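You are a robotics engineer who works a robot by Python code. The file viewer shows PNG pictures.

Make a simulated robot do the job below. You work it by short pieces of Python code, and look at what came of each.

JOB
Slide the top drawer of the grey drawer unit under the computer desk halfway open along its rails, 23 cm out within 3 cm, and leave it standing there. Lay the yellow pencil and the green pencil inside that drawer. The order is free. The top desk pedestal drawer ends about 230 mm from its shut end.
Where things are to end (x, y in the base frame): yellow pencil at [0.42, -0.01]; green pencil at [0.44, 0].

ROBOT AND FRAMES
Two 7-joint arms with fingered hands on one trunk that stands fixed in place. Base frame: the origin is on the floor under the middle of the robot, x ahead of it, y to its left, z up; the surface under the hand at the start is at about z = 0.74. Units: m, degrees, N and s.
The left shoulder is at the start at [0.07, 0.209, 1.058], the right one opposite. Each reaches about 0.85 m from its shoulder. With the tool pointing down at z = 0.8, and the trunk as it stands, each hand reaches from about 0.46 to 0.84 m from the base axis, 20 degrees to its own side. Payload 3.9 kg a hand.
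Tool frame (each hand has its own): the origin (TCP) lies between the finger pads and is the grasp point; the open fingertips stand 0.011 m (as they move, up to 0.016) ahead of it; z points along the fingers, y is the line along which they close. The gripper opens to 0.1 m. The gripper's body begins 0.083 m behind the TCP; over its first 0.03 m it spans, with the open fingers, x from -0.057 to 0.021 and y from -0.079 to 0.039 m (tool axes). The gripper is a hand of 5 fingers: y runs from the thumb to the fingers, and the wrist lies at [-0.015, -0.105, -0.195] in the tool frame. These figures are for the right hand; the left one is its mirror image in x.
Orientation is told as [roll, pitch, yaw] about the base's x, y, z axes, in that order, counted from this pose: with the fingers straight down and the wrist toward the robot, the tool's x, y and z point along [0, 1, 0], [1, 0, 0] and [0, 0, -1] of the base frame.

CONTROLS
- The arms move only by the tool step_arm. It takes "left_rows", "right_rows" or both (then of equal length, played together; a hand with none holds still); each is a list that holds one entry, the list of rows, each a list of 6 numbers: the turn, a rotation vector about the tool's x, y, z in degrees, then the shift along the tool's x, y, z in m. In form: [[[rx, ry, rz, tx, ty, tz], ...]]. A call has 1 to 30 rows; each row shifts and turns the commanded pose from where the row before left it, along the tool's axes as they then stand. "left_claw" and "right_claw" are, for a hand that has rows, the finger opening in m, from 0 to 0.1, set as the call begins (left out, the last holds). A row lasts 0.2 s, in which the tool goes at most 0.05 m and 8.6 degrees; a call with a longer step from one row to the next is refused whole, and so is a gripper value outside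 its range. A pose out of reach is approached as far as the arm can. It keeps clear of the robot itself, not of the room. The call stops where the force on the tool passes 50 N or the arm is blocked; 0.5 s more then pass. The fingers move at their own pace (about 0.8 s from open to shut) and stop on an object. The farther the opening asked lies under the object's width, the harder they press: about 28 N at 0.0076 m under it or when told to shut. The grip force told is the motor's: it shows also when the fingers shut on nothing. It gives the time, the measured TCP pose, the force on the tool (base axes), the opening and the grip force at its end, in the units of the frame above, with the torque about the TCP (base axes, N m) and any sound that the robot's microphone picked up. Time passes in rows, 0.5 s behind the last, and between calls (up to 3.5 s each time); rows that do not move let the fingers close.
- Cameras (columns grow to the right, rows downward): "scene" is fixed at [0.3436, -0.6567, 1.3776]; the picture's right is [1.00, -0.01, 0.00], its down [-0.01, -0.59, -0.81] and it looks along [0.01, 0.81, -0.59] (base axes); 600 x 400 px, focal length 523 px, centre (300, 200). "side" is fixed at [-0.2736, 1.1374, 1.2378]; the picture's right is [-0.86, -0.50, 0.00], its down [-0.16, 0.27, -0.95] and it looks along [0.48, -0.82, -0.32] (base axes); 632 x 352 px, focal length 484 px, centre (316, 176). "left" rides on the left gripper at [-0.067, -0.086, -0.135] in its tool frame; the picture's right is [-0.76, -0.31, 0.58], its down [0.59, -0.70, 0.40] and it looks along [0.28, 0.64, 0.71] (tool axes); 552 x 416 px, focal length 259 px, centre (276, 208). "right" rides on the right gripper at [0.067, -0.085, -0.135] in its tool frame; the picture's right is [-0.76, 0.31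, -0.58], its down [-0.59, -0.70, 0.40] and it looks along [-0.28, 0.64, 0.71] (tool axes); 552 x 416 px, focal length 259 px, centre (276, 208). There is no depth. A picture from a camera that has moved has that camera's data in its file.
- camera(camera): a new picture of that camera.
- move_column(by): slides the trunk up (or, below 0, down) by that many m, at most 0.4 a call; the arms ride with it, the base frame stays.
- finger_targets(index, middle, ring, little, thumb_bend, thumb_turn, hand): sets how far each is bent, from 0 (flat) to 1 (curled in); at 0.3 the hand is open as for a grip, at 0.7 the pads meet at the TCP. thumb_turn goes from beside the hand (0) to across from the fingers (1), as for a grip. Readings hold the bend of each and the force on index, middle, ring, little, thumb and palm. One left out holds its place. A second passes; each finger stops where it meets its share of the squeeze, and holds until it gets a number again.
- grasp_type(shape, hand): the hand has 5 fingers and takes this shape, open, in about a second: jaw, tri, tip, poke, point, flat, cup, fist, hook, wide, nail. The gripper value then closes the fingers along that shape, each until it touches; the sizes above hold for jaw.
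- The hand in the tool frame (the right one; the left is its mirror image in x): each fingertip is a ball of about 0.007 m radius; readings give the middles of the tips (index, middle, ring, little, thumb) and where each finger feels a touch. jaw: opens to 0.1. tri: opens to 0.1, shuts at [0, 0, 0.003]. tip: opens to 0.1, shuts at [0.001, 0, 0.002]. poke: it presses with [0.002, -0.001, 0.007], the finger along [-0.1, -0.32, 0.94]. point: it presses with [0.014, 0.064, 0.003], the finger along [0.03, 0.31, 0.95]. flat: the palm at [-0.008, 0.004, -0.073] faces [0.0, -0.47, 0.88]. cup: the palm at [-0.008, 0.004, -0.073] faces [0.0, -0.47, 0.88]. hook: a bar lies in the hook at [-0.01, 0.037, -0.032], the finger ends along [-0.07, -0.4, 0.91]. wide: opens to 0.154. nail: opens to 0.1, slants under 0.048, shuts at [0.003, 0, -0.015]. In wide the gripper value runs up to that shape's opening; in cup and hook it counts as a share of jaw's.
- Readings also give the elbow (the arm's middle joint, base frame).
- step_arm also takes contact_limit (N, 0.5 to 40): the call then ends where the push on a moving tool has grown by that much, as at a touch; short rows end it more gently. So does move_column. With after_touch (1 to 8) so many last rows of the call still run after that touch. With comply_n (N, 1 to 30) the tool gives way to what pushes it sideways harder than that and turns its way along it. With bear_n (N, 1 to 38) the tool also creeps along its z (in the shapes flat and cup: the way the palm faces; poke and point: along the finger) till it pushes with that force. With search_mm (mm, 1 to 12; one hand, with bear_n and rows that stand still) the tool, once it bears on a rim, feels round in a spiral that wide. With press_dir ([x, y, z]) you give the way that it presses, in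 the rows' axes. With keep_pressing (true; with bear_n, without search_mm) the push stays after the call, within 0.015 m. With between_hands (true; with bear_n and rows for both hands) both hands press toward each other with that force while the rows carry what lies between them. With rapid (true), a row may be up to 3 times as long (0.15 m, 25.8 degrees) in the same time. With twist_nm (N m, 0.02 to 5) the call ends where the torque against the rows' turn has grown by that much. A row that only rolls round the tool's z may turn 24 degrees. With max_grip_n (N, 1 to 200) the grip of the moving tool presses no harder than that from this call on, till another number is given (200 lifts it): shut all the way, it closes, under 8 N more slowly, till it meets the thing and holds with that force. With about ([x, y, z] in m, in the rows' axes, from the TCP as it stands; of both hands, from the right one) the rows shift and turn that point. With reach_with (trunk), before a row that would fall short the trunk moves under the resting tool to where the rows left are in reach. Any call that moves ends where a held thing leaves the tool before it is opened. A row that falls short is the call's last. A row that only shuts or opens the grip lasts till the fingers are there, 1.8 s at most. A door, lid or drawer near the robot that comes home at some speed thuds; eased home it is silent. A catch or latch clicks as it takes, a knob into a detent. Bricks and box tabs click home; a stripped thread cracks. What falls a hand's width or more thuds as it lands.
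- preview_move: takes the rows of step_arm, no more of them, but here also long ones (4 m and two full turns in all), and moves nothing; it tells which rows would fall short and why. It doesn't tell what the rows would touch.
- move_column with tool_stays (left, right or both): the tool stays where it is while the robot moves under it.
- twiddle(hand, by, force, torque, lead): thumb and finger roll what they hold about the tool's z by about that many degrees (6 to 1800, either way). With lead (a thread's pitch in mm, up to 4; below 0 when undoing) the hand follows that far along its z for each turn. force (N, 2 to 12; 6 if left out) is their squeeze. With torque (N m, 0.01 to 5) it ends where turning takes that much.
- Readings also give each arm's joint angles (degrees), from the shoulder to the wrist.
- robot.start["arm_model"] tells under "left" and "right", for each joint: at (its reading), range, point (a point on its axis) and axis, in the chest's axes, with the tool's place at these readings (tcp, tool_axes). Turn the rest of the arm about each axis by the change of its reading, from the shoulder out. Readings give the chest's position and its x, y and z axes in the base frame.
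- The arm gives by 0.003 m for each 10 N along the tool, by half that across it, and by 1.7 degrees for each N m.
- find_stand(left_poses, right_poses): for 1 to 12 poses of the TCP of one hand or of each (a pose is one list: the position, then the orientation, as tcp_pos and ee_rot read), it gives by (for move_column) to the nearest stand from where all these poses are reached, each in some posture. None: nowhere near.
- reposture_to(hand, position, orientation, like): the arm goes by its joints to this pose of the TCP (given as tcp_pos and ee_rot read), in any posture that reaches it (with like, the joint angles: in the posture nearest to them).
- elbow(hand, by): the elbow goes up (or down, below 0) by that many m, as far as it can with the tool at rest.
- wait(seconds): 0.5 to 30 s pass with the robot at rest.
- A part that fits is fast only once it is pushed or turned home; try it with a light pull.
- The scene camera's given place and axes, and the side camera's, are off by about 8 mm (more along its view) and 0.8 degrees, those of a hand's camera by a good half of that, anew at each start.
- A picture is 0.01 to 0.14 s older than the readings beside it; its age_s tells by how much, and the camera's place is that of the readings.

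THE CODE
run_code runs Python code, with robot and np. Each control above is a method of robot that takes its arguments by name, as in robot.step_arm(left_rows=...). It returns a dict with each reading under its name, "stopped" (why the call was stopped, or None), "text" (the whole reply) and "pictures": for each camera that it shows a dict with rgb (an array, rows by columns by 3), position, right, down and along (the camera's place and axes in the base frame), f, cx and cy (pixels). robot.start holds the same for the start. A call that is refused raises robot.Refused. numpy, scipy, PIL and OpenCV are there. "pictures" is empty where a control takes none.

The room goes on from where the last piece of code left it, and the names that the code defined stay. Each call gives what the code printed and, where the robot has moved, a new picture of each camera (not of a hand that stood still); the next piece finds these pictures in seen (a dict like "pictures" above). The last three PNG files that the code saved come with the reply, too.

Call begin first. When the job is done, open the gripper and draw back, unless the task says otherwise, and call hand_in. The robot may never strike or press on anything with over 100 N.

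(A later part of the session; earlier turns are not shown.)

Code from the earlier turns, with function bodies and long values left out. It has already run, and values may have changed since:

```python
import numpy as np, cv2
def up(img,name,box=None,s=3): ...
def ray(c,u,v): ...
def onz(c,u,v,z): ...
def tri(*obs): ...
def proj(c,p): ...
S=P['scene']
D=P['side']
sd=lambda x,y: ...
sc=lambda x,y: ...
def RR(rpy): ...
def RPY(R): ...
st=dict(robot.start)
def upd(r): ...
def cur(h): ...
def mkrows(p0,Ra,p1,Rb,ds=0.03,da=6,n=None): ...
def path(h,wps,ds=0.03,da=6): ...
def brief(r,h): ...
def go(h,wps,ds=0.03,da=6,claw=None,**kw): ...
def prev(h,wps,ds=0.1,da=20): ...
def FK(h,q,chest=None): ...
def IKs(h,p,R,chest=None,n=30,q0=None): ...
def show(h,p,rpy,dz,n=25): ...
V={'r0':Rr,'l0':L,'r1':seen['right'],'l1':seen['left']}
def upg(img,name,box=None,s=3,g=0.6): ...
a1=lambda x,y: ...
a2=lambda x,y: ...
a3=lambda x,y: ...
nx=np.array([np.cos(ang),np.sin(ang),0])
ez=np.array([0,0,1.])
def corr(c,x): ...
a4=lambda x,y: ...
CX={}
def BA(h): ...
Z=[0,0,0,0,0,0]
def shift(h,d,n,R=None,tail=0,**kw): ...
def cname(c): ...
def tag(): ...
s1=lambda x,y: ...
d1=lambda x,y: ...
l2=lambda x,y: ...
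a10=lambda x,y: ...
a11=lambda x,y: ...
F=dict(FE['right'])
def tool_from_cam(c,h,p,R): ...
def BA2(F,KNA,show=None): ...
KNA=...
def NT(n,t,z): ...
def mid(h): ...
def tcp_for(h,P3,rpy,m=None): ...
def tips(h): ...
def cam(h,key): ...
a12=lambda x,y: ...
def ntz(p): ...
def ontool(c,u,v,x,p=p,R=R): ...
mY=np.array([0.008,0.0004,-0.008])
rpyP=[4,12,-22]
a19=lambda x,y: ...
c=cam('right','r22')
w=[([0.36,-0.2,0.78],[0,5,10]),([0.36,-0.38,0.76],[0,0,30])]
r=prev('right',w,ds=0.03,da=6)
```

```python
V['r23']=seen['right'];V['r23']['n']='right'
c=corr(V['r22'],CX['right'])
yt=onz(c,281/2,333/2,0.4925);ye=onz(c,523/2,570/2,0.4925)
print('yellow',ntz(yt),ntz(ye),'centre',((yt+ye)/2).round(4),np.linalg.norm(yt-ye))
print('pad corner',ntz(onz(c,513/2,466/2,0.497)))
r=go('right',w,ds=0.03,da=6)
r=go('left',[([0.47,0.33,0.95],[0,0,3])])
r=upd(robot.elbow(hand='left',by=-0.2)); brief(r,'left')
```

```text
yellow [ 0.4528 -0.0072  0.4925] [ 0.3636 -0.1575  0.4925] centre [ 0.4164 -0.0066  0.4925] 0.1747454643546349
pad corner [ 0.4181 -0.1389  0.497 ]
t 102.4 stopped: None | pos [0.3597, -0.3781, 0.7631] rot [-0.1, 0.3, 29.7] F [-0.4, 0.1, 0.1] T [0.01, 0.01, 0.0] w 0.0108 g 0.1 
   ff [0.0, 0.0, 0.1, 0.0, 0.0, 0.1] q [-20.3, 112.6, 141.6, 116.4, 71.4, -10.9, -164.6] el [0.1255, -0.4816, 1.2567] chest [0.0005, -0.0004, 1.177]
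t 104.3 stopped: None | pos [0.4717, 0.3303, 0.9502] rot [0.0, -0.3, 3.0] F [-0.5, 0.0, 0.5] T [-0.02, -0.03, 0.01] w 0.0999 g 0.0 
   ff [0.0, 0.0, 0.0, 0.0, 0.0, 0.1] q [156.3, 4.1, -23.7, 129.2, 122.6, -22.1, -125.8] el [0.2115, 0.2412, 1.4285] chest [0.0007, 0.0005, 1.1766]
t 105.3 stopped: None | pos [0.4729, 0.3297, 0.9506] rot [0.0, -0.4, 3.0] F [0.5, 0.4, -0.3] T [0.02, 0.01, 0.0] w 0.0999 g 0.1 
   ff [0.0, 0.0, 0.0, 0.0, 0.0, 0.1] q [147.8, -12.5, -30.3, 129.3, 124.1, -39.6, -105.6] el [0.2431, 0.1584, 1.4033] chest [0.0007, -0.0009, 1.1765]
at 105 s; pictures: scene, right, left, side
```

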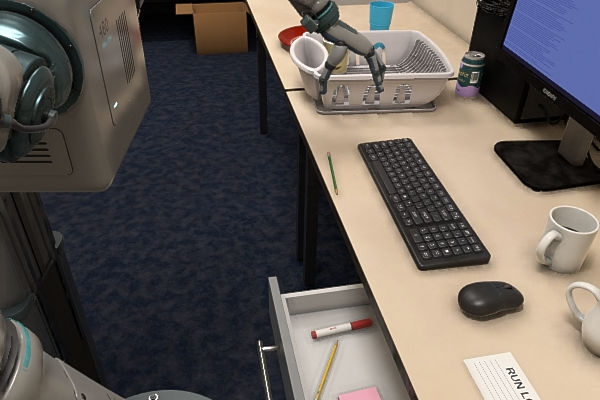

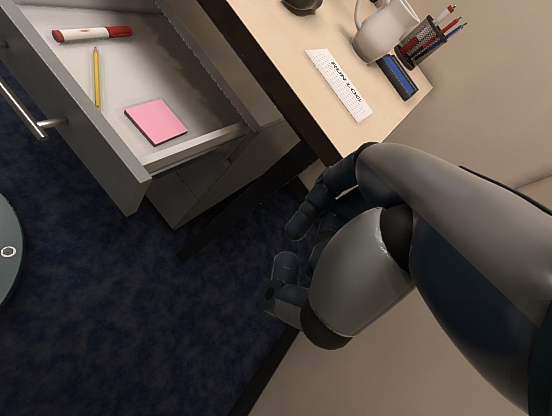

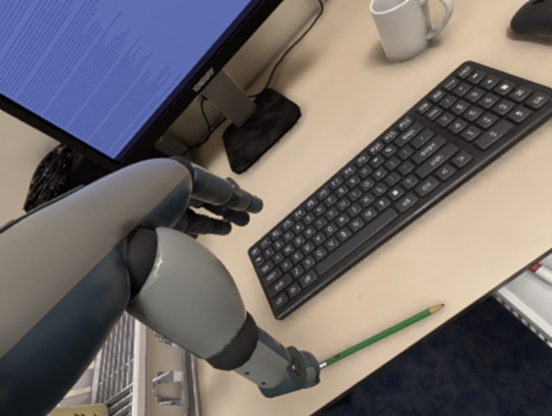

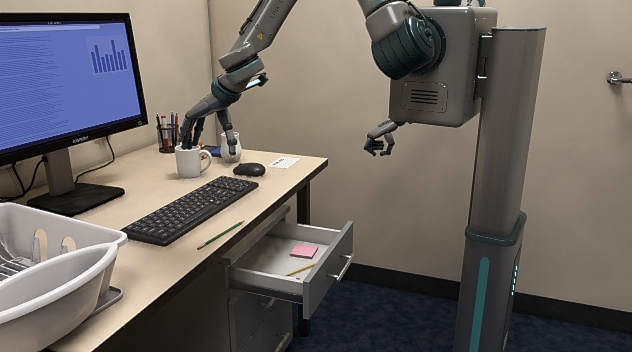

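```python
V['l3']=seen['left'];V['l3']['n']='left';V['r24']=seen['right'];V['r24']['n']='right'
p,R=cur('left')
pT=np.array([0.46,0.28,0.93]);RT=RR([0,0,3])
sol=IKs('left',pT,RT,n=60)
for q in sorted(sol,key=lambda q:FK('left',q)[2][3][2]):
    e=FK('left',q)[2][3]
    if e[1]>0.25 and abs(q[5])<100: print(q.round(0),e.round(2))
```

```text
[ 160.   99.   12.  135. -108.  -77.   73.] [0.08 0.49 1.13]
[ 140.   93.   31.  135. -108.  -72.   75.] [0.09 0.5  1.16]
[ -43.   87. -147.  135. -108.  -71.   75.] [0.09 0.5  1.16]
[ 117.   92.   53.  135. -109.  -70.   75.] [0.09 0.5  1.17]
[ 111.   92.   59.  135. -109.  -70.   76.] [0.09 0.5  1.17]
[ 106.   92.   64.  135.   33.   70. -143.] [0.09 0.5  1.17]
[  79.   92.   90.  135. -109.  -69.   76.] [0.09 0.5  1.17]
[  55.   92.  114.  135. -109.  -68.   76.] [0.09 0.5  1.18]
[  44.   92.  125.  135.   34.   68. -141.] [0.09 0.5  1.18]
[  39.   92.  130.  135.   34.   68. -141.] [0.09 0.5  1.18]
[  36.   92.  133.  135.   34.   68. -141.] [0.09 0.5  1.18]
[  22.   93.  147.  135. -109.  -67.   77.] [0.09 0.5  1.19]
[  22.   93.  147.  135.   35.   67. -140.] [0.09 0.5  1.19]
[ 170.   64.   -7.  135.   43.   47. -118.] [0.12 0.47 1.29]
[ 170.   64.   -7.  135. -113.  -47.   87.] [0.12 0.47 1.29]
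[ 170.   63.   -7.  135. -113.  -46.   87.] [0.12 0.47 1.3 ]
[ 166.   48.   -8.  135. -120.  -33.   98.] [0.14 0.42 1.35]
[165.  44.  -9. 135.  41.  30. -93.] [0.15 0.41 1.37]
[ 164.   40.   -9.  135. -128.  -27.  108.] [0.16 0.4  1.38]
[163.  35. -10. 135.  35.  24. -78.] [0.16 0.38 1.39]
[161.  23. -11. 135.  13.  17. -44.] [0.18 0.33 1.42]
[161.  22. -12. 135.  11.  17. -41.] [0.19 0.32 1.42]
[160.  21. -12. 135.   6.  17. -36.] [0.19 0.31 1.42]
[158.  12. -14. 135. -20.  17.  -4.] [0.2  0.27 1.43]
at 105 s; pictures: none, as the robot has not moved
```

```python
r=upd(robot.elbow(hand='left',by=0.05)); brief(r,'left')
w=[([0.48,0.10,0.93],[0,0,-12])]
r=prev('left',w,ds=0.03)
if 'would fall short' not in r['text']:
    r=go('left',w)
    cam('left','l4')
    r=upd(robot.elbow(hand='left',by=-0.1)); brief(r,'left')
```

```text
t 106.4 stopped: None | pos [0.472, 0.3287, 0.9519] rot [0.0, -0.4, 3.0] F [0.7, 0.2, -0.2] T [0.0, -0.01, 0.01] w 0.0999 g 0.0 
   ff [0.1, 0.0, 0.0, 0.0, 0.0, 0.0] q [156.7, 4.6, -23.5, 129.3, 122.7, -21.6, -126.5] el [0.206, 0.2418, 1.4296] chest [0.0005, 0.0007, 1.1776]
8 every row is in reach
left fingertips at the last pose, as now bent (base frame): [[0.53, 0.084, 0.928], [0.536, 0.1, 0.924], [0.54, 0.117, 0.928], [0.54, 0.132, 0.949], [0.421, 0.114, 0.926]]
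t 108.9 stopped: None | pos [0.4783, 0.1018, 0.9295] rot [0.1, 0.2, -12.0] F [0.2, -0.1, 0.2] T [0.0, -0.03, -0.02] w 0.0999 g 0.1 
   ff [0.0, 0.1, 0.1, 0.1, 0.1, 0.1] q [156.0, -17.5, 8.5, 129.8, 154.9, -18.3, -136.8] el [0.2076, 0.1188, 1.4175] chest [-0.0005, 0.0004, 1.1784]
t 109.4 stopped: None | pos [0.4782, 0.1018, 0.9295] rot [0.1, 0.2, -11.9] F [-0.6, -0.2, 0.4] T [-0.01, 0.0, -0.02] w 0.0999 g 0.1 
   ff [0.1, 0.1, 0.1, 0.1, 0.0, 0.0] q [156.0, -17.4, 8.4, 129.8, 154.8, -18.4, -136.7] el [0.2076, 0.1188, 1.4175] chest [-0.0005, 0.0001, 1.1784]
at 109 s; pictures: scene, left, side
```

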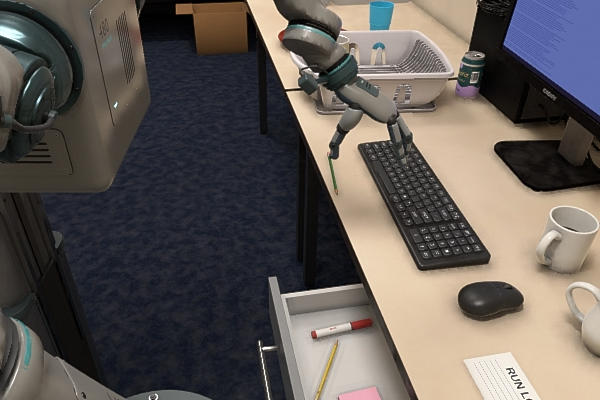

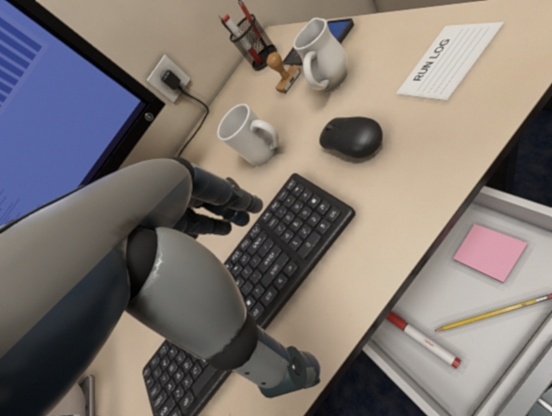

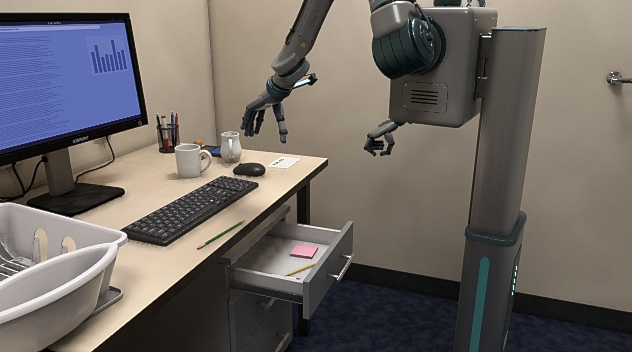

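```python
print(r['text'][:200])
p,R=cur('left');q0=np.array(st['left_joint angles'])
pT=np.array([0.48,0.10,0.97])
sol=IKs('left',pT,R,n=70)
for q in sorted(sol,key=lambda q:FK('left',q)[2][3][2]):
    e=FK('left',q)[2][3]
    if e[1]>0.2 and 20<q[0]<150 and q[1]<80 and abs(q[5])<105:
        T=np.array([FK('left',q0+(q-q0)*s)[0] for s in np.linspace(0,1,21)])
        print(q.round(0),e.round(2),'min',T.min(0).round(2),'max',T.max(0).round(2))
```

```text
time: 109.4
left_tcp_pos: [0.4782, 0.1018, 0.9295]
left_ee_rot: [0.1, 0.2, -11.9]
left_ft_force: [-0.6, -0.2, 0.4]
left_ft_torque: [-0.01, 0.0, -0.02]
left_gripper_width: 0.0999
left_grasp_force: 0.1

[  84.   60.   94.  130.   29.   86. -142.] [0.24 0.44 1.16] min [ 0.26 -0.06  0.86] max [0.48 0.1  0.97]
[  90.   60.   87.  130.   32.   83. -139.] [0.24 0.44 1.18] min [ 0.28 -0.04  0.87] max [0.48 0.1  0.97]
[ 105.   58.   72.  130.   37.   76. -132.] [0.24 0.44 1.21] min [ 0.31 -0.01  0.88] max [0.48 0.1  0.97]
[ 109.   58.   68.  130. -100.  -74.   91.] [0.24 0.44 1.23] min [ 0.19 -0.07  0.91] max [0.48 0.1  0.99]
[ 133.   48.   43.  130. -100.  -57.   94.] [0.24 0.41 1.31] min [ 0.26 -0.02  0.92] max [0.48 0.1  0.97]
[ 134.   47.   43.  130.   49.   57. -116.] [0.24 0.41 1.31] min [0.38 0.05 0.9 ] max [0.48 0.1  0.97]
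[ 135.   46.   42.  130. -101.  -56.   95.] [0.24 0.4  1.31] min [ 0.27 -0.02  0.92] max [0.48 0.1  0.97]
[ 145.   36.   31.  130. -102.  -44.   98.] [0.23 0.37 1.36] min [0.31 0.01 0.93] max [0.48 0.1  0.97]
[ 145.   36.   31.  130. -102.  -43.   98.] [0.23 0.37 1.36] min [0.31 0.01 0.93] max [0.48 0.1  0.97]
[ 150.   29.   26.  130. -103.  -36.  101.] [0.22 0.34 1.39] min [0.33 0.03 0.93] max [0.48 0.11 0.97]
at 109 s; pictures: none, as the robot has not moved
```

```python
r=upd(robot.reposture_to(hand='left',position=[0.48,0.10,0.97],orientation=[0,0,-12],like=[134,47,43,130,49,57,-116])); brief(r,'left')
r=go('left',[([0.48,0.10,0.90],[0,0,-12])])
r=upd(robot.elbow(hand='left',by=-0.2)); brief(r,'left')
r=upd(robot.grasp_type(shape='nail',hand='left'))
r=upd(robot.step_arm(left_rows=[[Z]*4],left_claw=0.016)); brief(r,'left');print(r['left_fingertips'])
c=cam('left','l5'); upg(c['rgb'],'a.png',None,2,0.8)
pl5=cur('left');ft5=np.array(st['left_fingertips'])
```

```text
t 112.1 stopped: None | pos [0.4804, 0.1002, 0.9702] rot [-0.1, 0.1, -11.9] F [-0.2, 0.7, 0.3] T [-0.02, 0.02, -0.02] w 0.0999 g 0.1 
   ff [0.0, 0.0, 0.0, 0.0, 0.0, 0.0] q [135.8, 46.1, 40.8, 130.4, 50.2, 54.9, -114.5] el [0.2329, 0.4021, 1.3162] chest [0.0005, 0.0004, 1.1776]
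t 113.2 stopped: None | pos [0.4799, 0.1012, 0.8994] rot [0.0, 0.1, -12.0] F [0.3, 0.1, -1.1] T [0.02, 0.0, 0.06] w 0.0999 g 0.1 
   ff [0.0, 0.0, 0.0, 0.1, 0.0, 0.1] q [124.4, 43.5, 38.8, 128.2, 34.5, 53.0, -103.2] el [0.2682, 0.3936, 1.2819] chest [0.0001, 0.001, 1.1776]
t 115.3 stopped: None | pos [0.48, 0.1012, 0.8999] rot [0.0, 0.2, -12.0] F [0.1, -1.0, -0.1] T [0.0, 0.01, -0.01] w 0.0999 g 0.0 
   ff [0.1, 0.1, 0.0, 0.0, 0.1, 0.0] q [55.4, 57.4, 110.3, 128.2, 14.0, 86.5, -146.6] el [0.2243, 0.4404, 1.0837] chest [-0.0002, 0.001, 1.1776]
t 119.0 stopped: None | pos [0.4793, 0.1013, 0.8993] rot [0.0, 0.1, -12.0] F [-0.3, 0.1, -0.3] T [-0.02, -0.02, 0.01] w 0.0153 g 0.1 
   ff [0.0, 0.1, 0.0, 0.0, 0.0, 0.0] q [55.6, 57.4, 110.2, 128.2, 14.0, 86.5, -146.4] el [0.2221, 0.4367, 1.0841] chest [-0.0001, 0.001, 1.1776]
[[-0.0025, 0.015, -0.0141], [0.0094, -0.0106, -0.0313], [0.0238, -0.0153, -0.0414], [0.0332, -0.0157, -0.0493], [-0.0023, -0.0158, -0.015]]
at 119 s; pictures: scene, left, side, a.png
```

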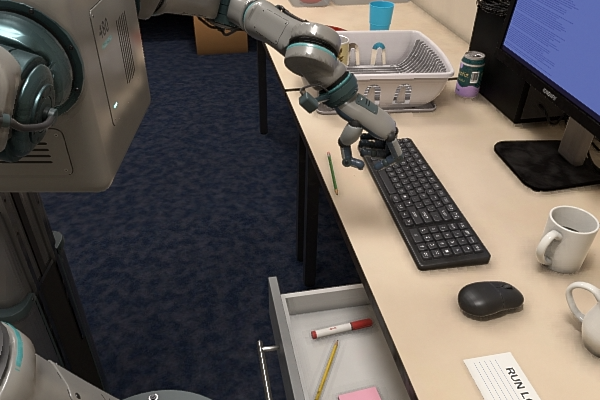

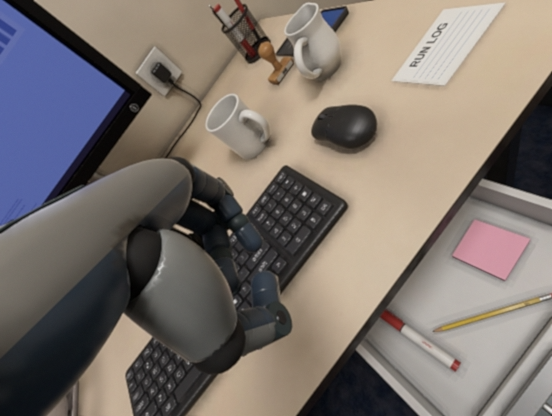

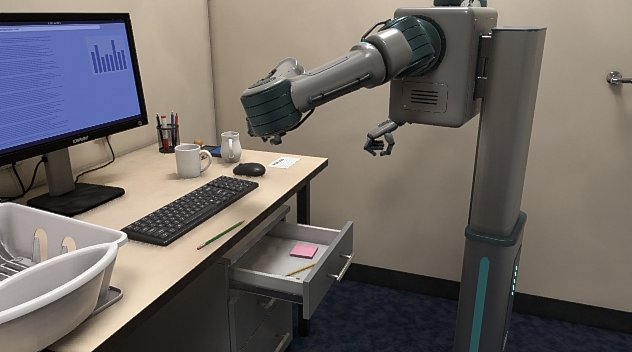

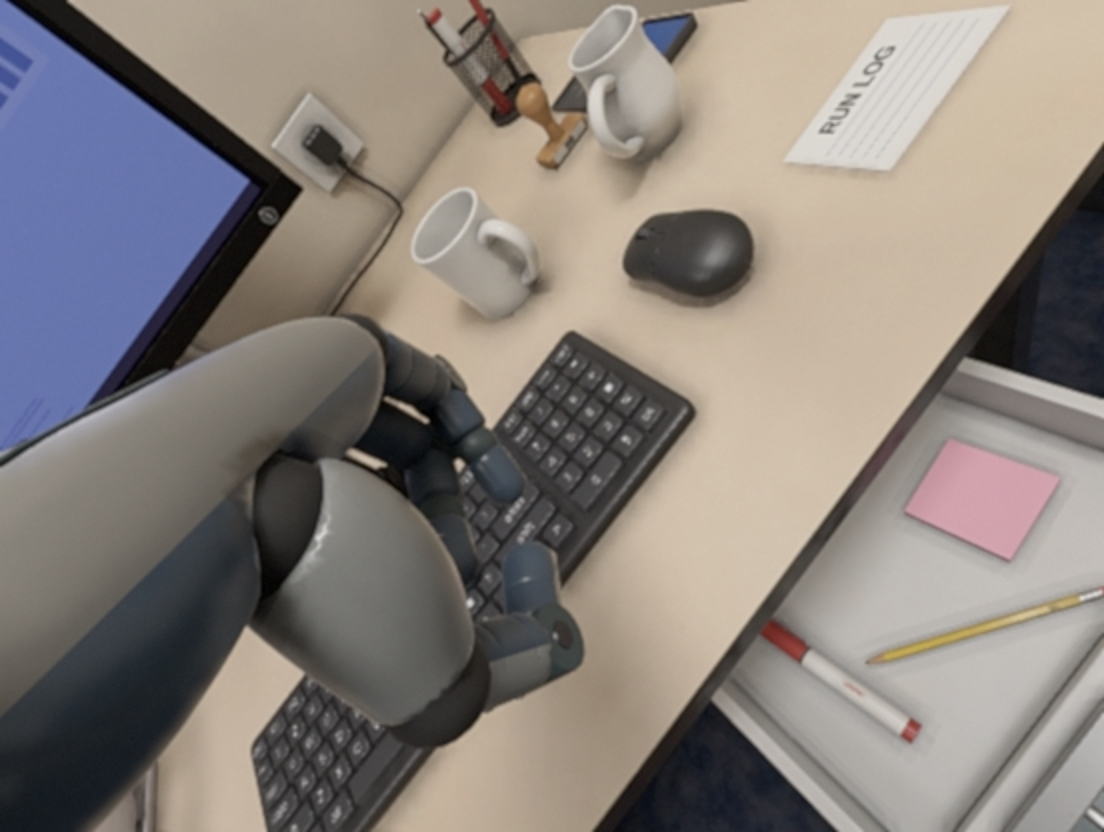

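```python
rpyG=[0,0,2.6];Gc=np.array([0.4446,0.344,0.7435])
w=[(tcp_for('left',[0.46,0.16,0.83],[0,0,-5]),[0,0,-5]),(tcp_for('left',Gc+[0,0,0.07],rpyG),rpyG)]
r=prev('left',w,ds=0.03)
if 'would fall short' not in r['text']:
    r=go('left',w,ds=0.02); cam('left','l6')
    r=go('left',[(tcp_for('left',Gc+[0,0,0.033],rpyG),rpyG)],ds=0.01); tips('left')
    c=cam('left','l7'); pl7=cur('left');ft7=np.array(st['left_fingertips'])
    upg(V['l6']['rgb'],'a.png',(180,140,480,400),4,0.8);upg(c['rgb'],'b.png',(180,140,480,400),4,0.8)
```

```text
11 every row is in reach
left fingertips at the last pose, as now bent (base frame): [[0.461, 0.343, 0.814], [0.435, 0.354, 0.831], [0.429, 0.368, 0.84], [0.429, 0.377, 0.848], [0.43, 0.341, 0.814]]
t 122.7 stopped: None | pos [0.4465, 0.3449, 0.7999] rot [-0.2, -0.2, 2.4] F [0.0, 0.1, 0.3] T [-0.02, -0.02, 0.0] w 0.0153 g 0.1 
   ff [0.1, 0.0, 0.0, 0.0, 0.0, 0.0] q [41.6, 92.5, 104.2, 122.2, 22.6, 41.3, -126.6] el [0.0864, 0.4993, 1.1694] chest [0.0008, -0.0001, 1.1762]
t 123.9 stopped: None | pos [0.4439, 0.3455, 0.762] rot [0.4, -0.1, 2.9] F [0.1, 0.4, 0.0] T [0.02, 0.0, 0.02] w 0.0153 g 0.1 
   ff [0.0, 0.0, 0.0, 0.0, 0.0, 0.0] q [40.2, 88.2, 100.7, 117.9, 14.6, 39.8, -120.0] el [0.0961, 0.4935, 1.1505] chest [0.0008, -0.0001, 1.1762]
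   index [0.459  0.3437 0.7761] n,t 0.5139 0.2543
   thumb [0.4282 0.3423 0.777 ] n,t 0.4834 0.2585
at 124 s; pictures: scene, left, side, a.png, b.png
```

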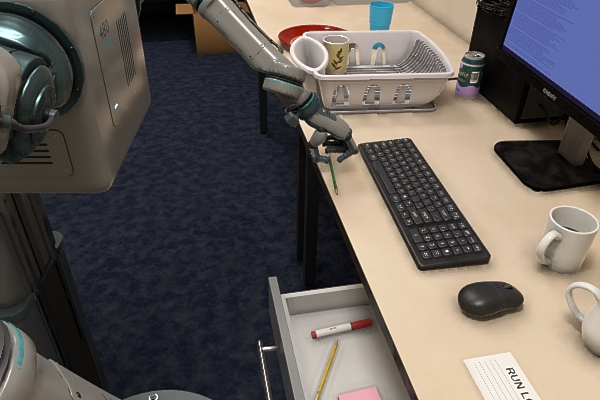

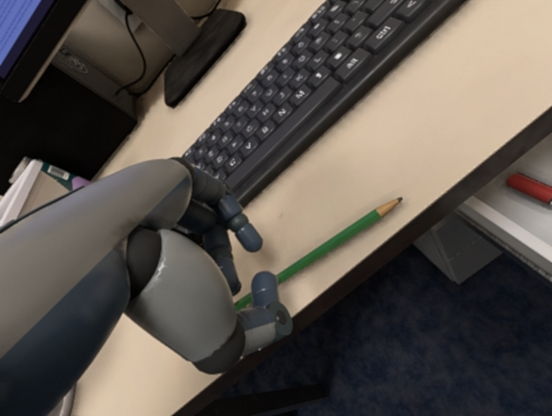

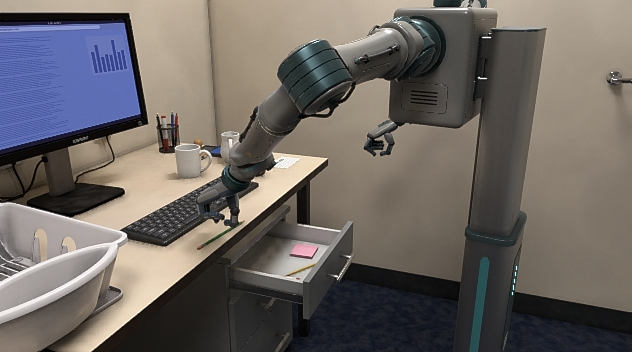

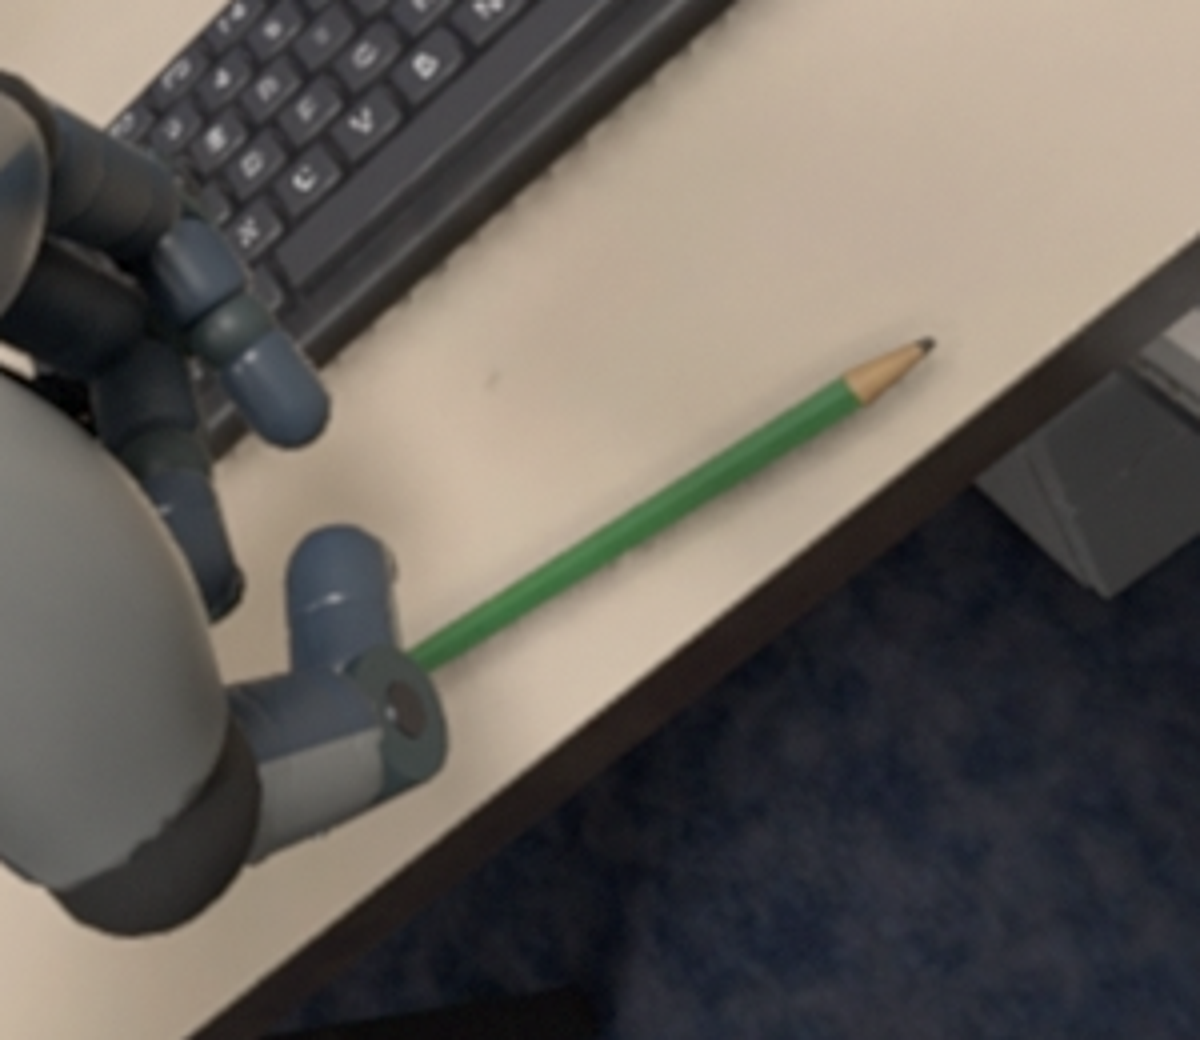

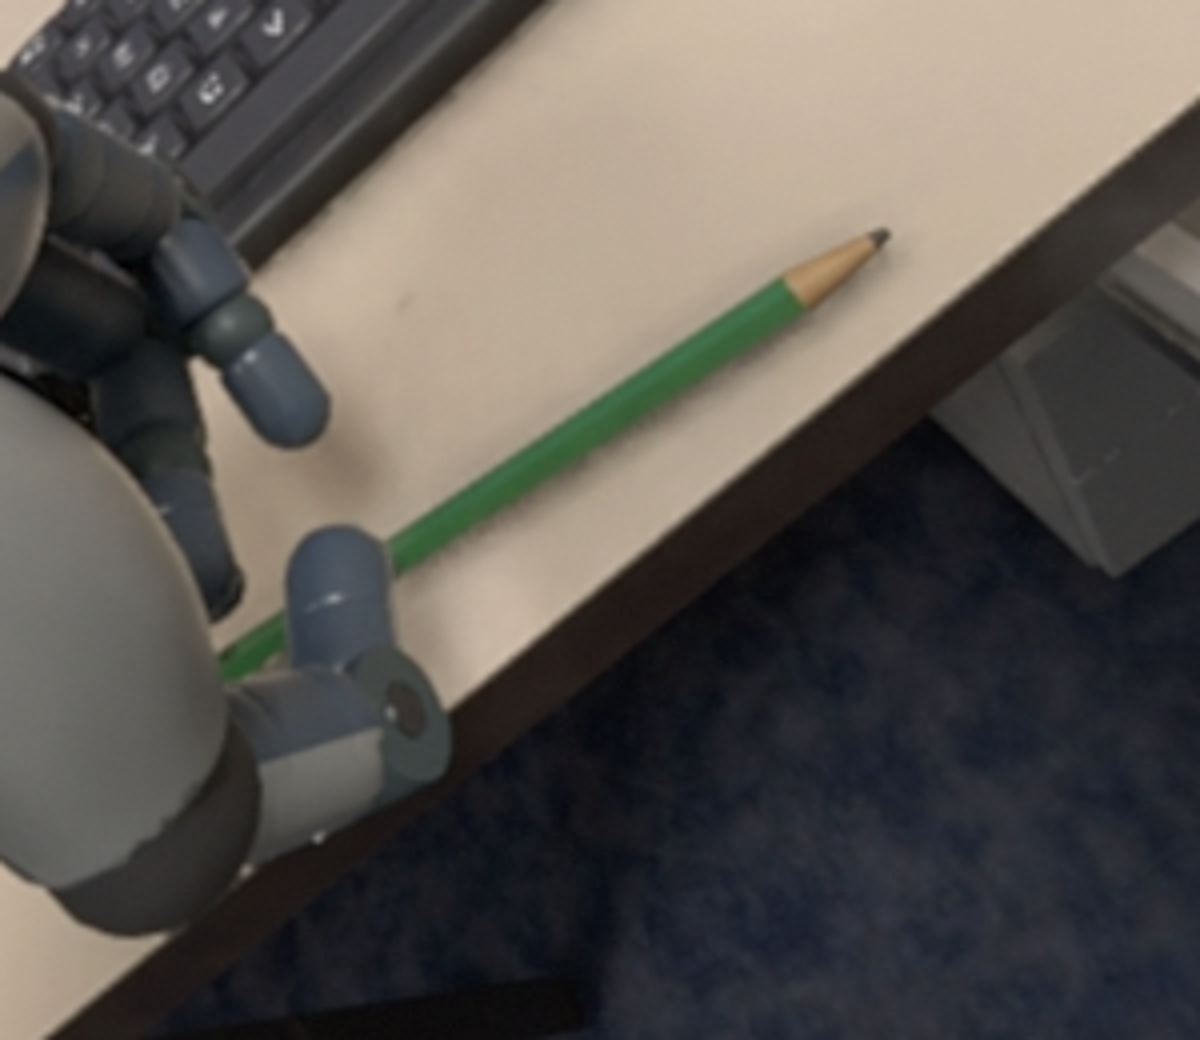

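```python
l6=lambda x,y:(V['l6'],180+x/4,140+y/4)
l7=lambda x,y:(V['l7'],180+x/4,140+y/4)
l5=lambda x,y:(V['l5'],x/2,y/2)
F['gtip']+=[l6(934,342),l7(890,232)]
F['speck']=[l6(492,379),l7(403,303),l2(665,628)]
F['padBL'].append(l5(949,439));F['padFL'].append(l5(1010,557));F['padBL'][-1]=l5(906,511)
F['mkA'].append(l5(915,734))
F['y2tip']=[l5(866,662),(V['r22'],281/2,333/2),(V['r21'],304/2,372/2)]
KNA+=[(*l7(291,409),pl7[0]+pl7[1]@ft7[0]),(*l7(338,574),pl7[0]+pl7[1]@ft7[4])]
B=BA2(F,KNA,show=['gtip','ger','speck','y2tip','padFL','padBL'])
c=corr(V['l7'],CX['left'])
for x,y in [(795,293),(600,425),(400,556),(230,665)]: print('axis',onz(c,180+x/4,140+y/4,0.7433).round(4))
for x,y in [(260,268),(550,0)]: print('keyboard edge',onz(c,180+x/4,140+y/4,0.74).round(4))
for x,y in [(450,712),(45,1040)]: print('desk edge',onz(c,180+x/4,140+y/4,0.74).round(4))
```

```text
right [-0.1  -0.28 -0.51 -4.4   1.62 -0.1 ] [0.11 0.11 0.09 0.52 0.52 0.93]
left [ 0.34 -0.22 -0.27  5.79 -6.46  1.26] [0.21 0.19 0.18 0.77 0.89 1.64]
scene [ 0.59  0.95 -0.6  -4.54 -6.61  3.71] [0.26 0.26 0.21 5.15 5.17 3.9 ]
side [-0.04 -0.11 -0.05  2.54 -0.86 -0.8 ] [0.23 0.21 0.32 5.39 5.82 5.67]
rms 0.8 max 3.3
gtip [0.4478 0.2556 0.7429] n,t 0.4868 0.1697 sd [0.0008 0.0008 0.0013]
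ger [0.4399 0.4323 0.7428] n,t 0.5113 0.3449 sd [0.0011 0.0014 0.0022]
padFL [ 0.4401 -0.0601  0.4944] n,t 0.4218 -0.1393 sd [0.0011 0.0011 0.0023]
padBL [ 0.5123 -0.042   0.4963] n,t 0.496 -0.1346 sd [0.001  0.0009 0.0017]
speck [0.4925 0.3352 0.7415] n,t 0.5453 0.2398 sd [0.0014 0.0011 0.0023]
y2tip [0.4514 0.0769 0.481 ] n,t 0.4579 -0.0066 sd [0.0018 0.0007 0.0052]
axis [0.4467 0.2718 0.7433]
axis [0.4447 0.3085 0.7433]
axis [0.4431 0.3513 0.7433]
axis [0.4419 0.3928 0.7433]
keyboard edge [0.5263 0.3666 0.74  ]
keyboard edge [0.5381 0.2789 0.74  ]
desk edge [0.4165 0.3526 0.74  ]
desk edge [0.3987 0.4527 0.74  ]
at 124 s; pictures: none, as the robot has not moved
```

```python
Gc=np.array([0.4436,0.3435,0.7435])
r=go('left',[(tcp_for('left',Gc+[0,0,0.014],rpyG),rpyG)],ds=0.005); tips('left')
p,R=cur('left');e=Gc-(p+R@mid('left'));e[2]=0;print('err',e)
r=shift('left',-0.016*ez+e*1.4,16,contact_limit=2); tips('left'); print(r.get('left_touch'))
c=cam('left','l8'); upg(c['rgb'],'a.png',(190,150,420,360),5,0.8)
```

```text
t 124.9 stopped: None | pos [0.4455, 0.3459, 0.7427] rot [-0.2, 0.0, 2.3] F [-0.4, 0.1, -0.4] T [-0.02, -0.02, -0.01] w 0.0153 g 0.1 
   ff [0.0, 0.0, 0.0, 0.0, 0.0, 0.0] q [39.4, 85.9, 99.2, 114.8, 12.7, 37.3, -117.7] el [0.1046, 0.4952, 1.1404] chest [0.0009, -0.0001, 1.1762]
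   index [0.4606 0.3441 0.7568] n,t 0.5156 0.2544
   thumb [0.4298 0.343  0.7577] n,t 0.4851 0.259
err [-0.0016 -0.      0.    ]
t 127.9 stopped: stopped in row 12 (left hand): the force on the tool changed by as much as was asked; the commanded pose now lies on the row's line, as far along as the tool got | pos [0.4447, 0.3474, 0.7347] rot [-0.2, 0.0, 2.3] F [0.4, -1.4, 1.2] T [0.0, -0.01, 0.01] w 0.0155 g 0.0 
   ff [1.4, 0.0, 0.0, 0.0, 0.0, 0.0] q [39.2, 85.0, 98.5, 113.4, 11.2, 36.5, -116.2] el [0.1078, 0.495, 1.1379] chest [0.0005, -0.0002, 1.1762]
   index [0.4598 0.3456 0.7488] n,t 0.5151 0.256
   thumb [0.429  0.3445 0.7497] n,t 0.4846 0.2606
[[-0.0054, 0.014, -0.0062], None, None, None, None]
at 128 s; pictures: scene, left, side, a.png
```

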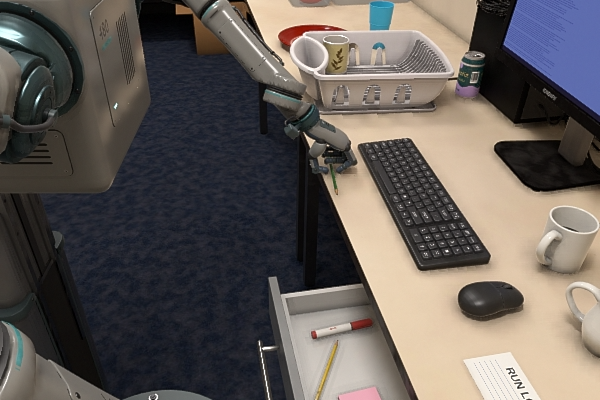

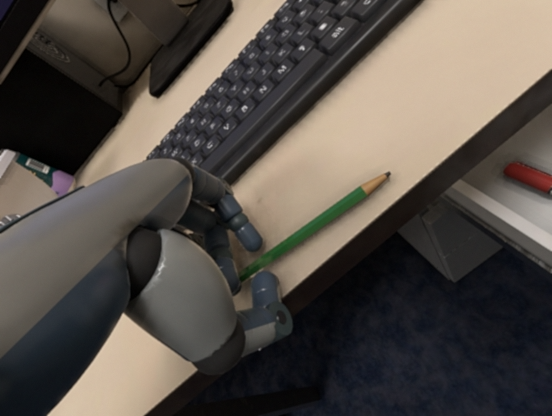

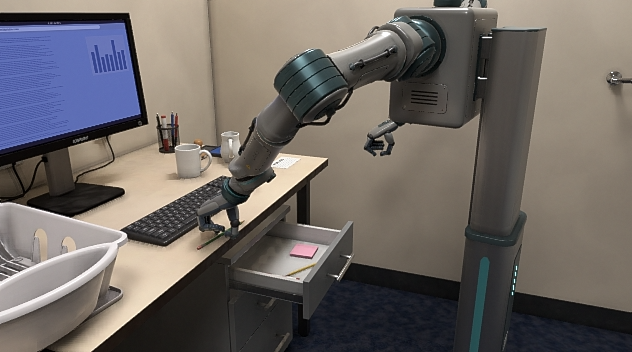

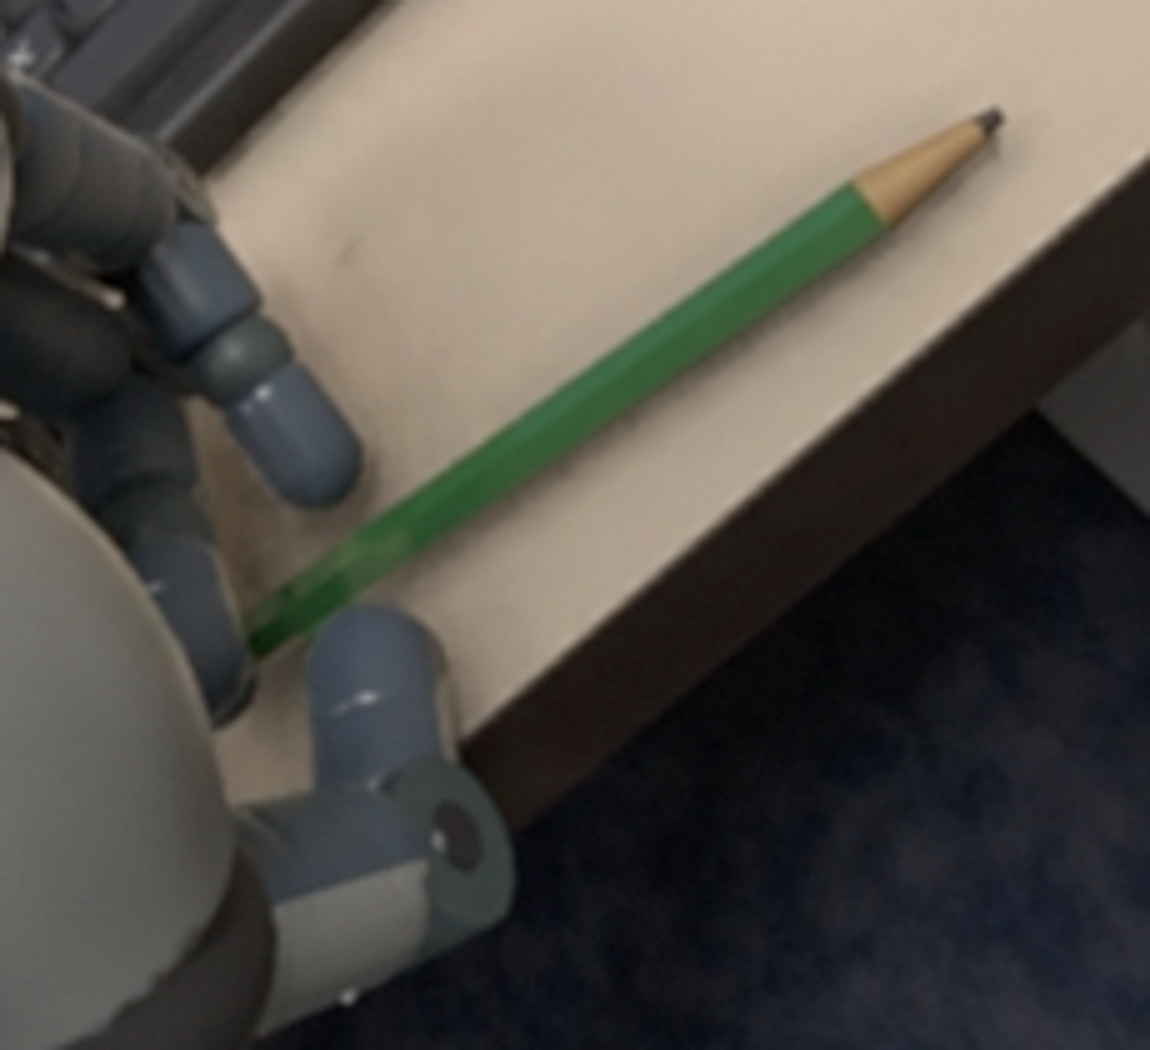

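```python
r=upd(robot.step_arm(left_rows=[[Z]*4],bear_n=3)); brief(r,'left'); print(r.get('left_touch'))
r=upd(robot.step_arm(left_rows=[[Z]*8],left_claw=0.0,max_grip_n=5,bear_n=3)); brief(r,'left'); tips('left'); print(r.get('left_touch'),r['left_fingertips'])
t=r.get('left_touch')
if t and t[0] and t[4] and abs(t[0][1]-t[4][1])>0.004:
    r=shift('left',0.016*ez,3); print(r.get('left_touch'),r['left_fingertips'])
c=cam('left','l9'); upg(c['rgb'],'a.png',(190,150,420,360),5,0.8)
V['d3']=robot.camera(camera='side')['pictures']['side']; up(V['d3']['rgb'],'b.png',(180,185,270,260),10)
V['s3']=robot.camera(camera='scene')['pictures']['scene']; up(V['s3']['rgb'],'c.png',(290,110,390,210),10)
```

```text
t 129.0 stopped: None | pos [0.4449, 0.3473, 0.735] rot [-0.1, -0.2, 2.3] F [-1.0, 0.5, 4.5] T [-0.06, -0.09, -0.01] w 0.0153 g 0.1 
   ff [3.9, 0.1, 0.0, 0.1, 0.0, 0.0] q [39.2, 85.0, 98.4, 113.4, 11.0, 36.4, -116.0] el [0.1078, 0.495, 1.1379] chest [0.0003, -0.0004, 1.1762]
[[-0.0063, 0.0136, -0.0059], None, None, None, None]
t 131.9 stopped: None | pos [0.4434, 0.3463, 0.7325] rot [-0.1, -0.1, 2.3] F [-0.2, 0.0, 3.3] T [-0.02, 0.0, 0.03] w 0.0007 g 4.9 
   ff [4.5, 0.0, 0.0, 0.0, 5.1, 0.0] q [39.2, 84.7, 98.2, 113.2, 10.9, 36.4, -115.9] el [0.1076, 0.4921, 1.1353] chest [0.0004, -0.0003, 1.1762]
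   index [0.4506 0.3423 0.7501] n,t 0.5055 0.2545
   thumb [0.434  0.343  0.7489] n,t 0.4892 0.2582
[[-0.0046, 0.0025, -0.0144], None, None, None, [-0.0036, -0.0043, -0.0131]] [[-0.0043, 0.0071, -0.0176], [0.0088, -0.0152, -0.0469], [0.0237, -0.0188, -0.0523], [0.032, -0.0164, -0.06], [-0.0029, -0.0095, -0.0164]]
t 132.9 stopped: None | pos [0.444, 0.3472, 0.7475] rot [-0.2, 0.0, 2.4] F [-0.8, 0.3, -0.1] T [-0.02, 0.01, 0.01] w 0.0 g 4.7 
   ff [4.2, 0.0, 0.0, 0.0, 4.1, 0.1] q [40.7, 86.9, 98.4, 115.5, 13.7, 37.3, -118.4] el [0.1009, 0.4964, 1.146] chest [0.0008, -0.0001, 1.1762]
[[-0.0026, 0.0029, -0.0108], None, None, None, [-0.0031, -0.0046, -0.0112]] [[-0.0051, 0.0056, -0.0161], [0.0088, -0.0152, -0.0469], [0.0233, -0.0195, -0.0535], [0.0317, -0.0167, -0.0615], [-0.0029, -0.0095, -0.0164]]
at 133 s; pictures: scene, left, side, a.png, b.png, c.png
```

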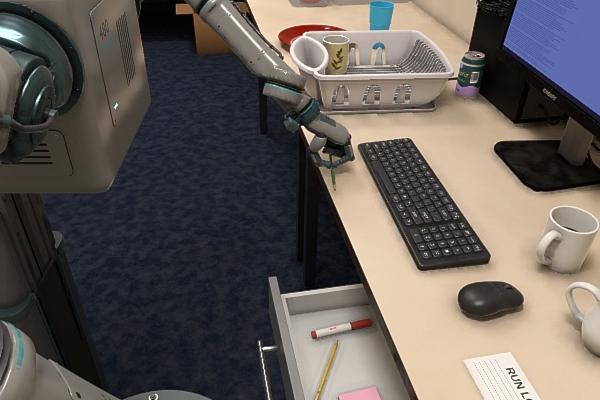

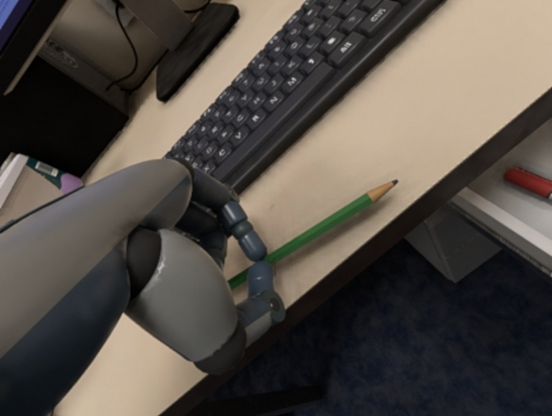

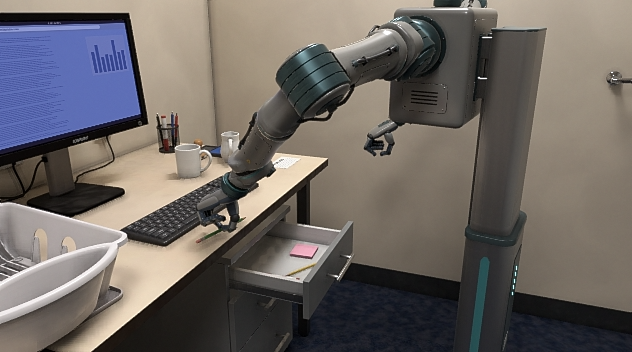

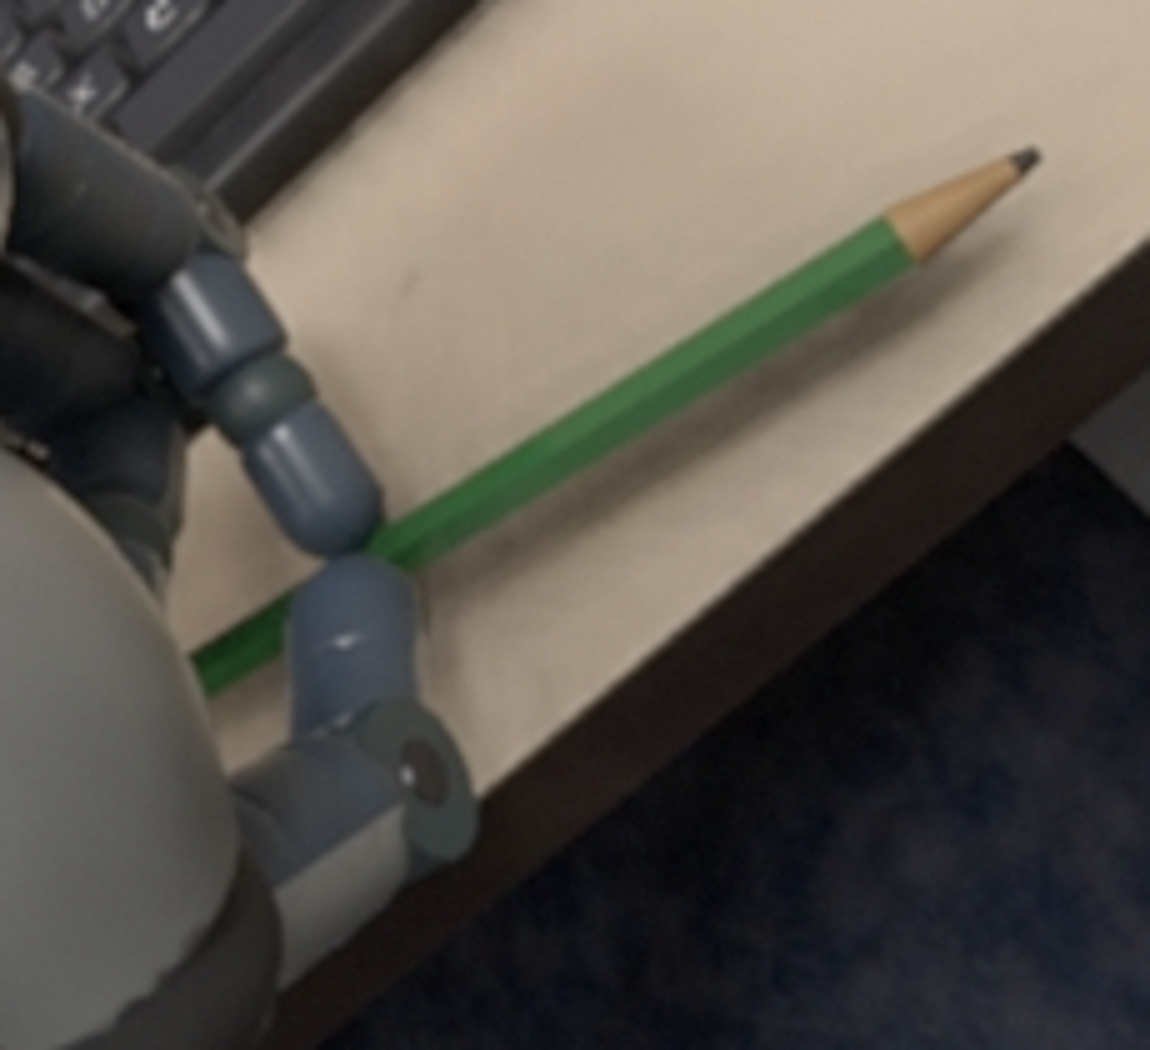

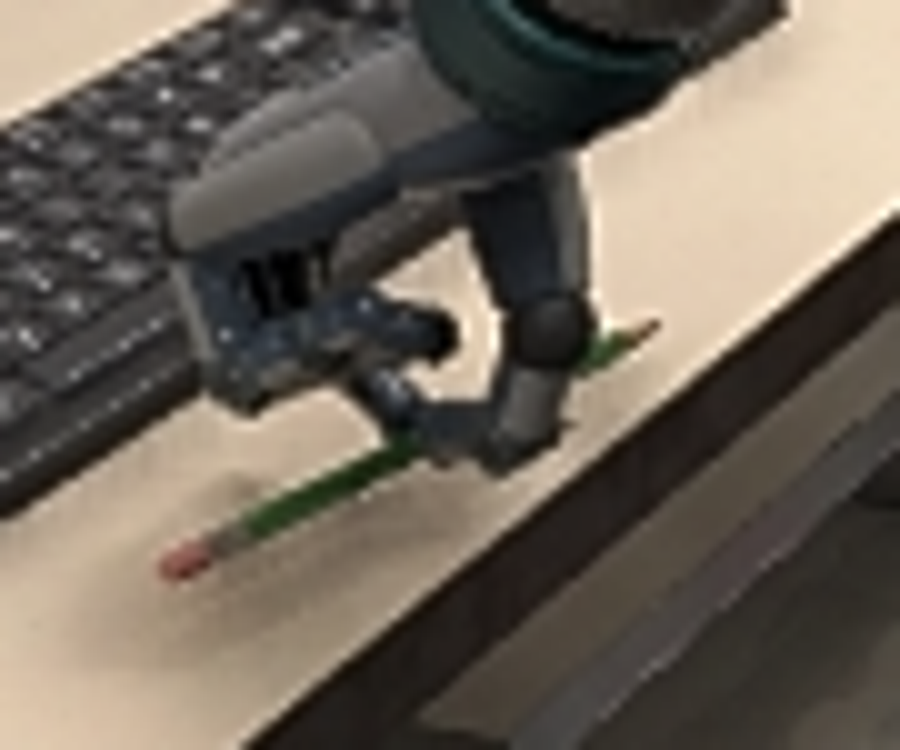

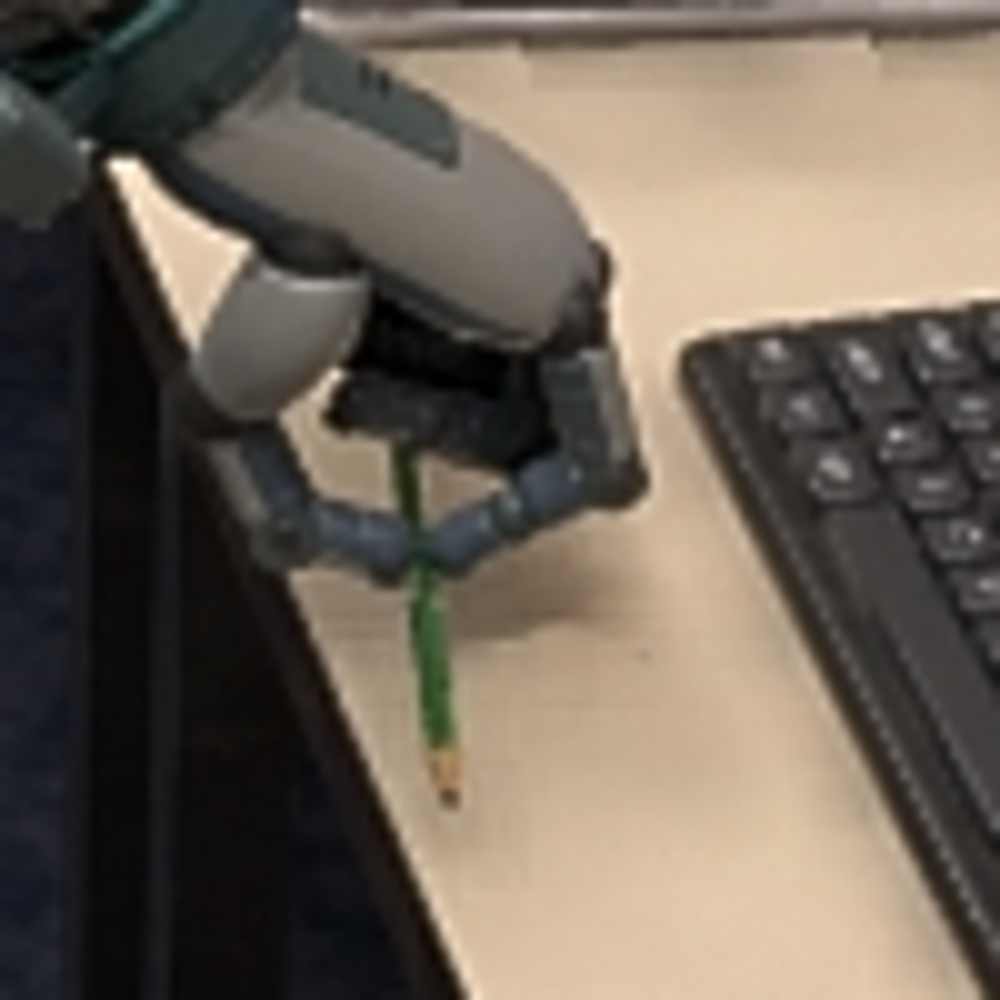

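```python
p,R=cur('left');Dc=corr(D,CX['side']);Sc=corr(S,CX['scene']);c=corr(V['l9'],CX['left'])
q,res=tri((c,190+1040/5,150+153/5),(Dc,180+66.2,185+32.2),(Sc,290+45,110+80.5));gt=R.T@(q-p);print('tip',q,res,gt)
pin=np.array([-0.0035,-0.001,-0.0095])
ge_=ontool(Dc,180+16.3,185+57.2,gt[0]+0.175,p,R);print('eraser',ge_)
w=[(p+0.014*ez,R),(tcp_for('left',NT(0.503,0.16,0.775),[0,0,8],pin),[0,0,8]),(tcp_for('left',NT(0.50,-0.03,0.775),[0,0,5],pin),[0,0,5])]
r=prev('left',w,ds=0.03)
if 'would fall short' not in r['text']:
    r=go('left',w,ds=0.012,da=3); print(r.get('left_touch'))
```

```text
tip [0.443  0.2561 0.7528] [0.0012, 0.0007, 0.0006] [-0.091  -0.0048 -0.005 ]
eraser [ 0.084   0.0039 -0.0099]
12 every row is in reach
left fingertips at the last pose, as now bent (base frame): [[0.505, 0.061, 0.781], [0.483, 0.072, 0.811], [0.477, 0.087, 0.818], [0.478, 0.096, 0.826], [0.489, 0.062, 0.781]]
t 138.7 stopped: None | pos [0.4976, 0.0633, 0.7654] rot [0.0, 0.2, 4.8] F [-1.1, -0.6, 0.6] T [-0.01, 0.0, 0.05] w 0.0 g 5.0 
   ff [3.6, 0.0, 0.0, 0.1, 3.8, 0.0] q [51.3, 40.4, 95.4, 109.3, -7.2, 88.1, -122.5] el [0.2593, 0.3724, 1.0281] chest [0.0009, -0.0002, 1.1765]
[[-0.0018, 0.0038, -0.011], None, None, None, [-0.0016, -0.0039, -0.0101]]
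at 139 s; pictures: scene, left, side
```

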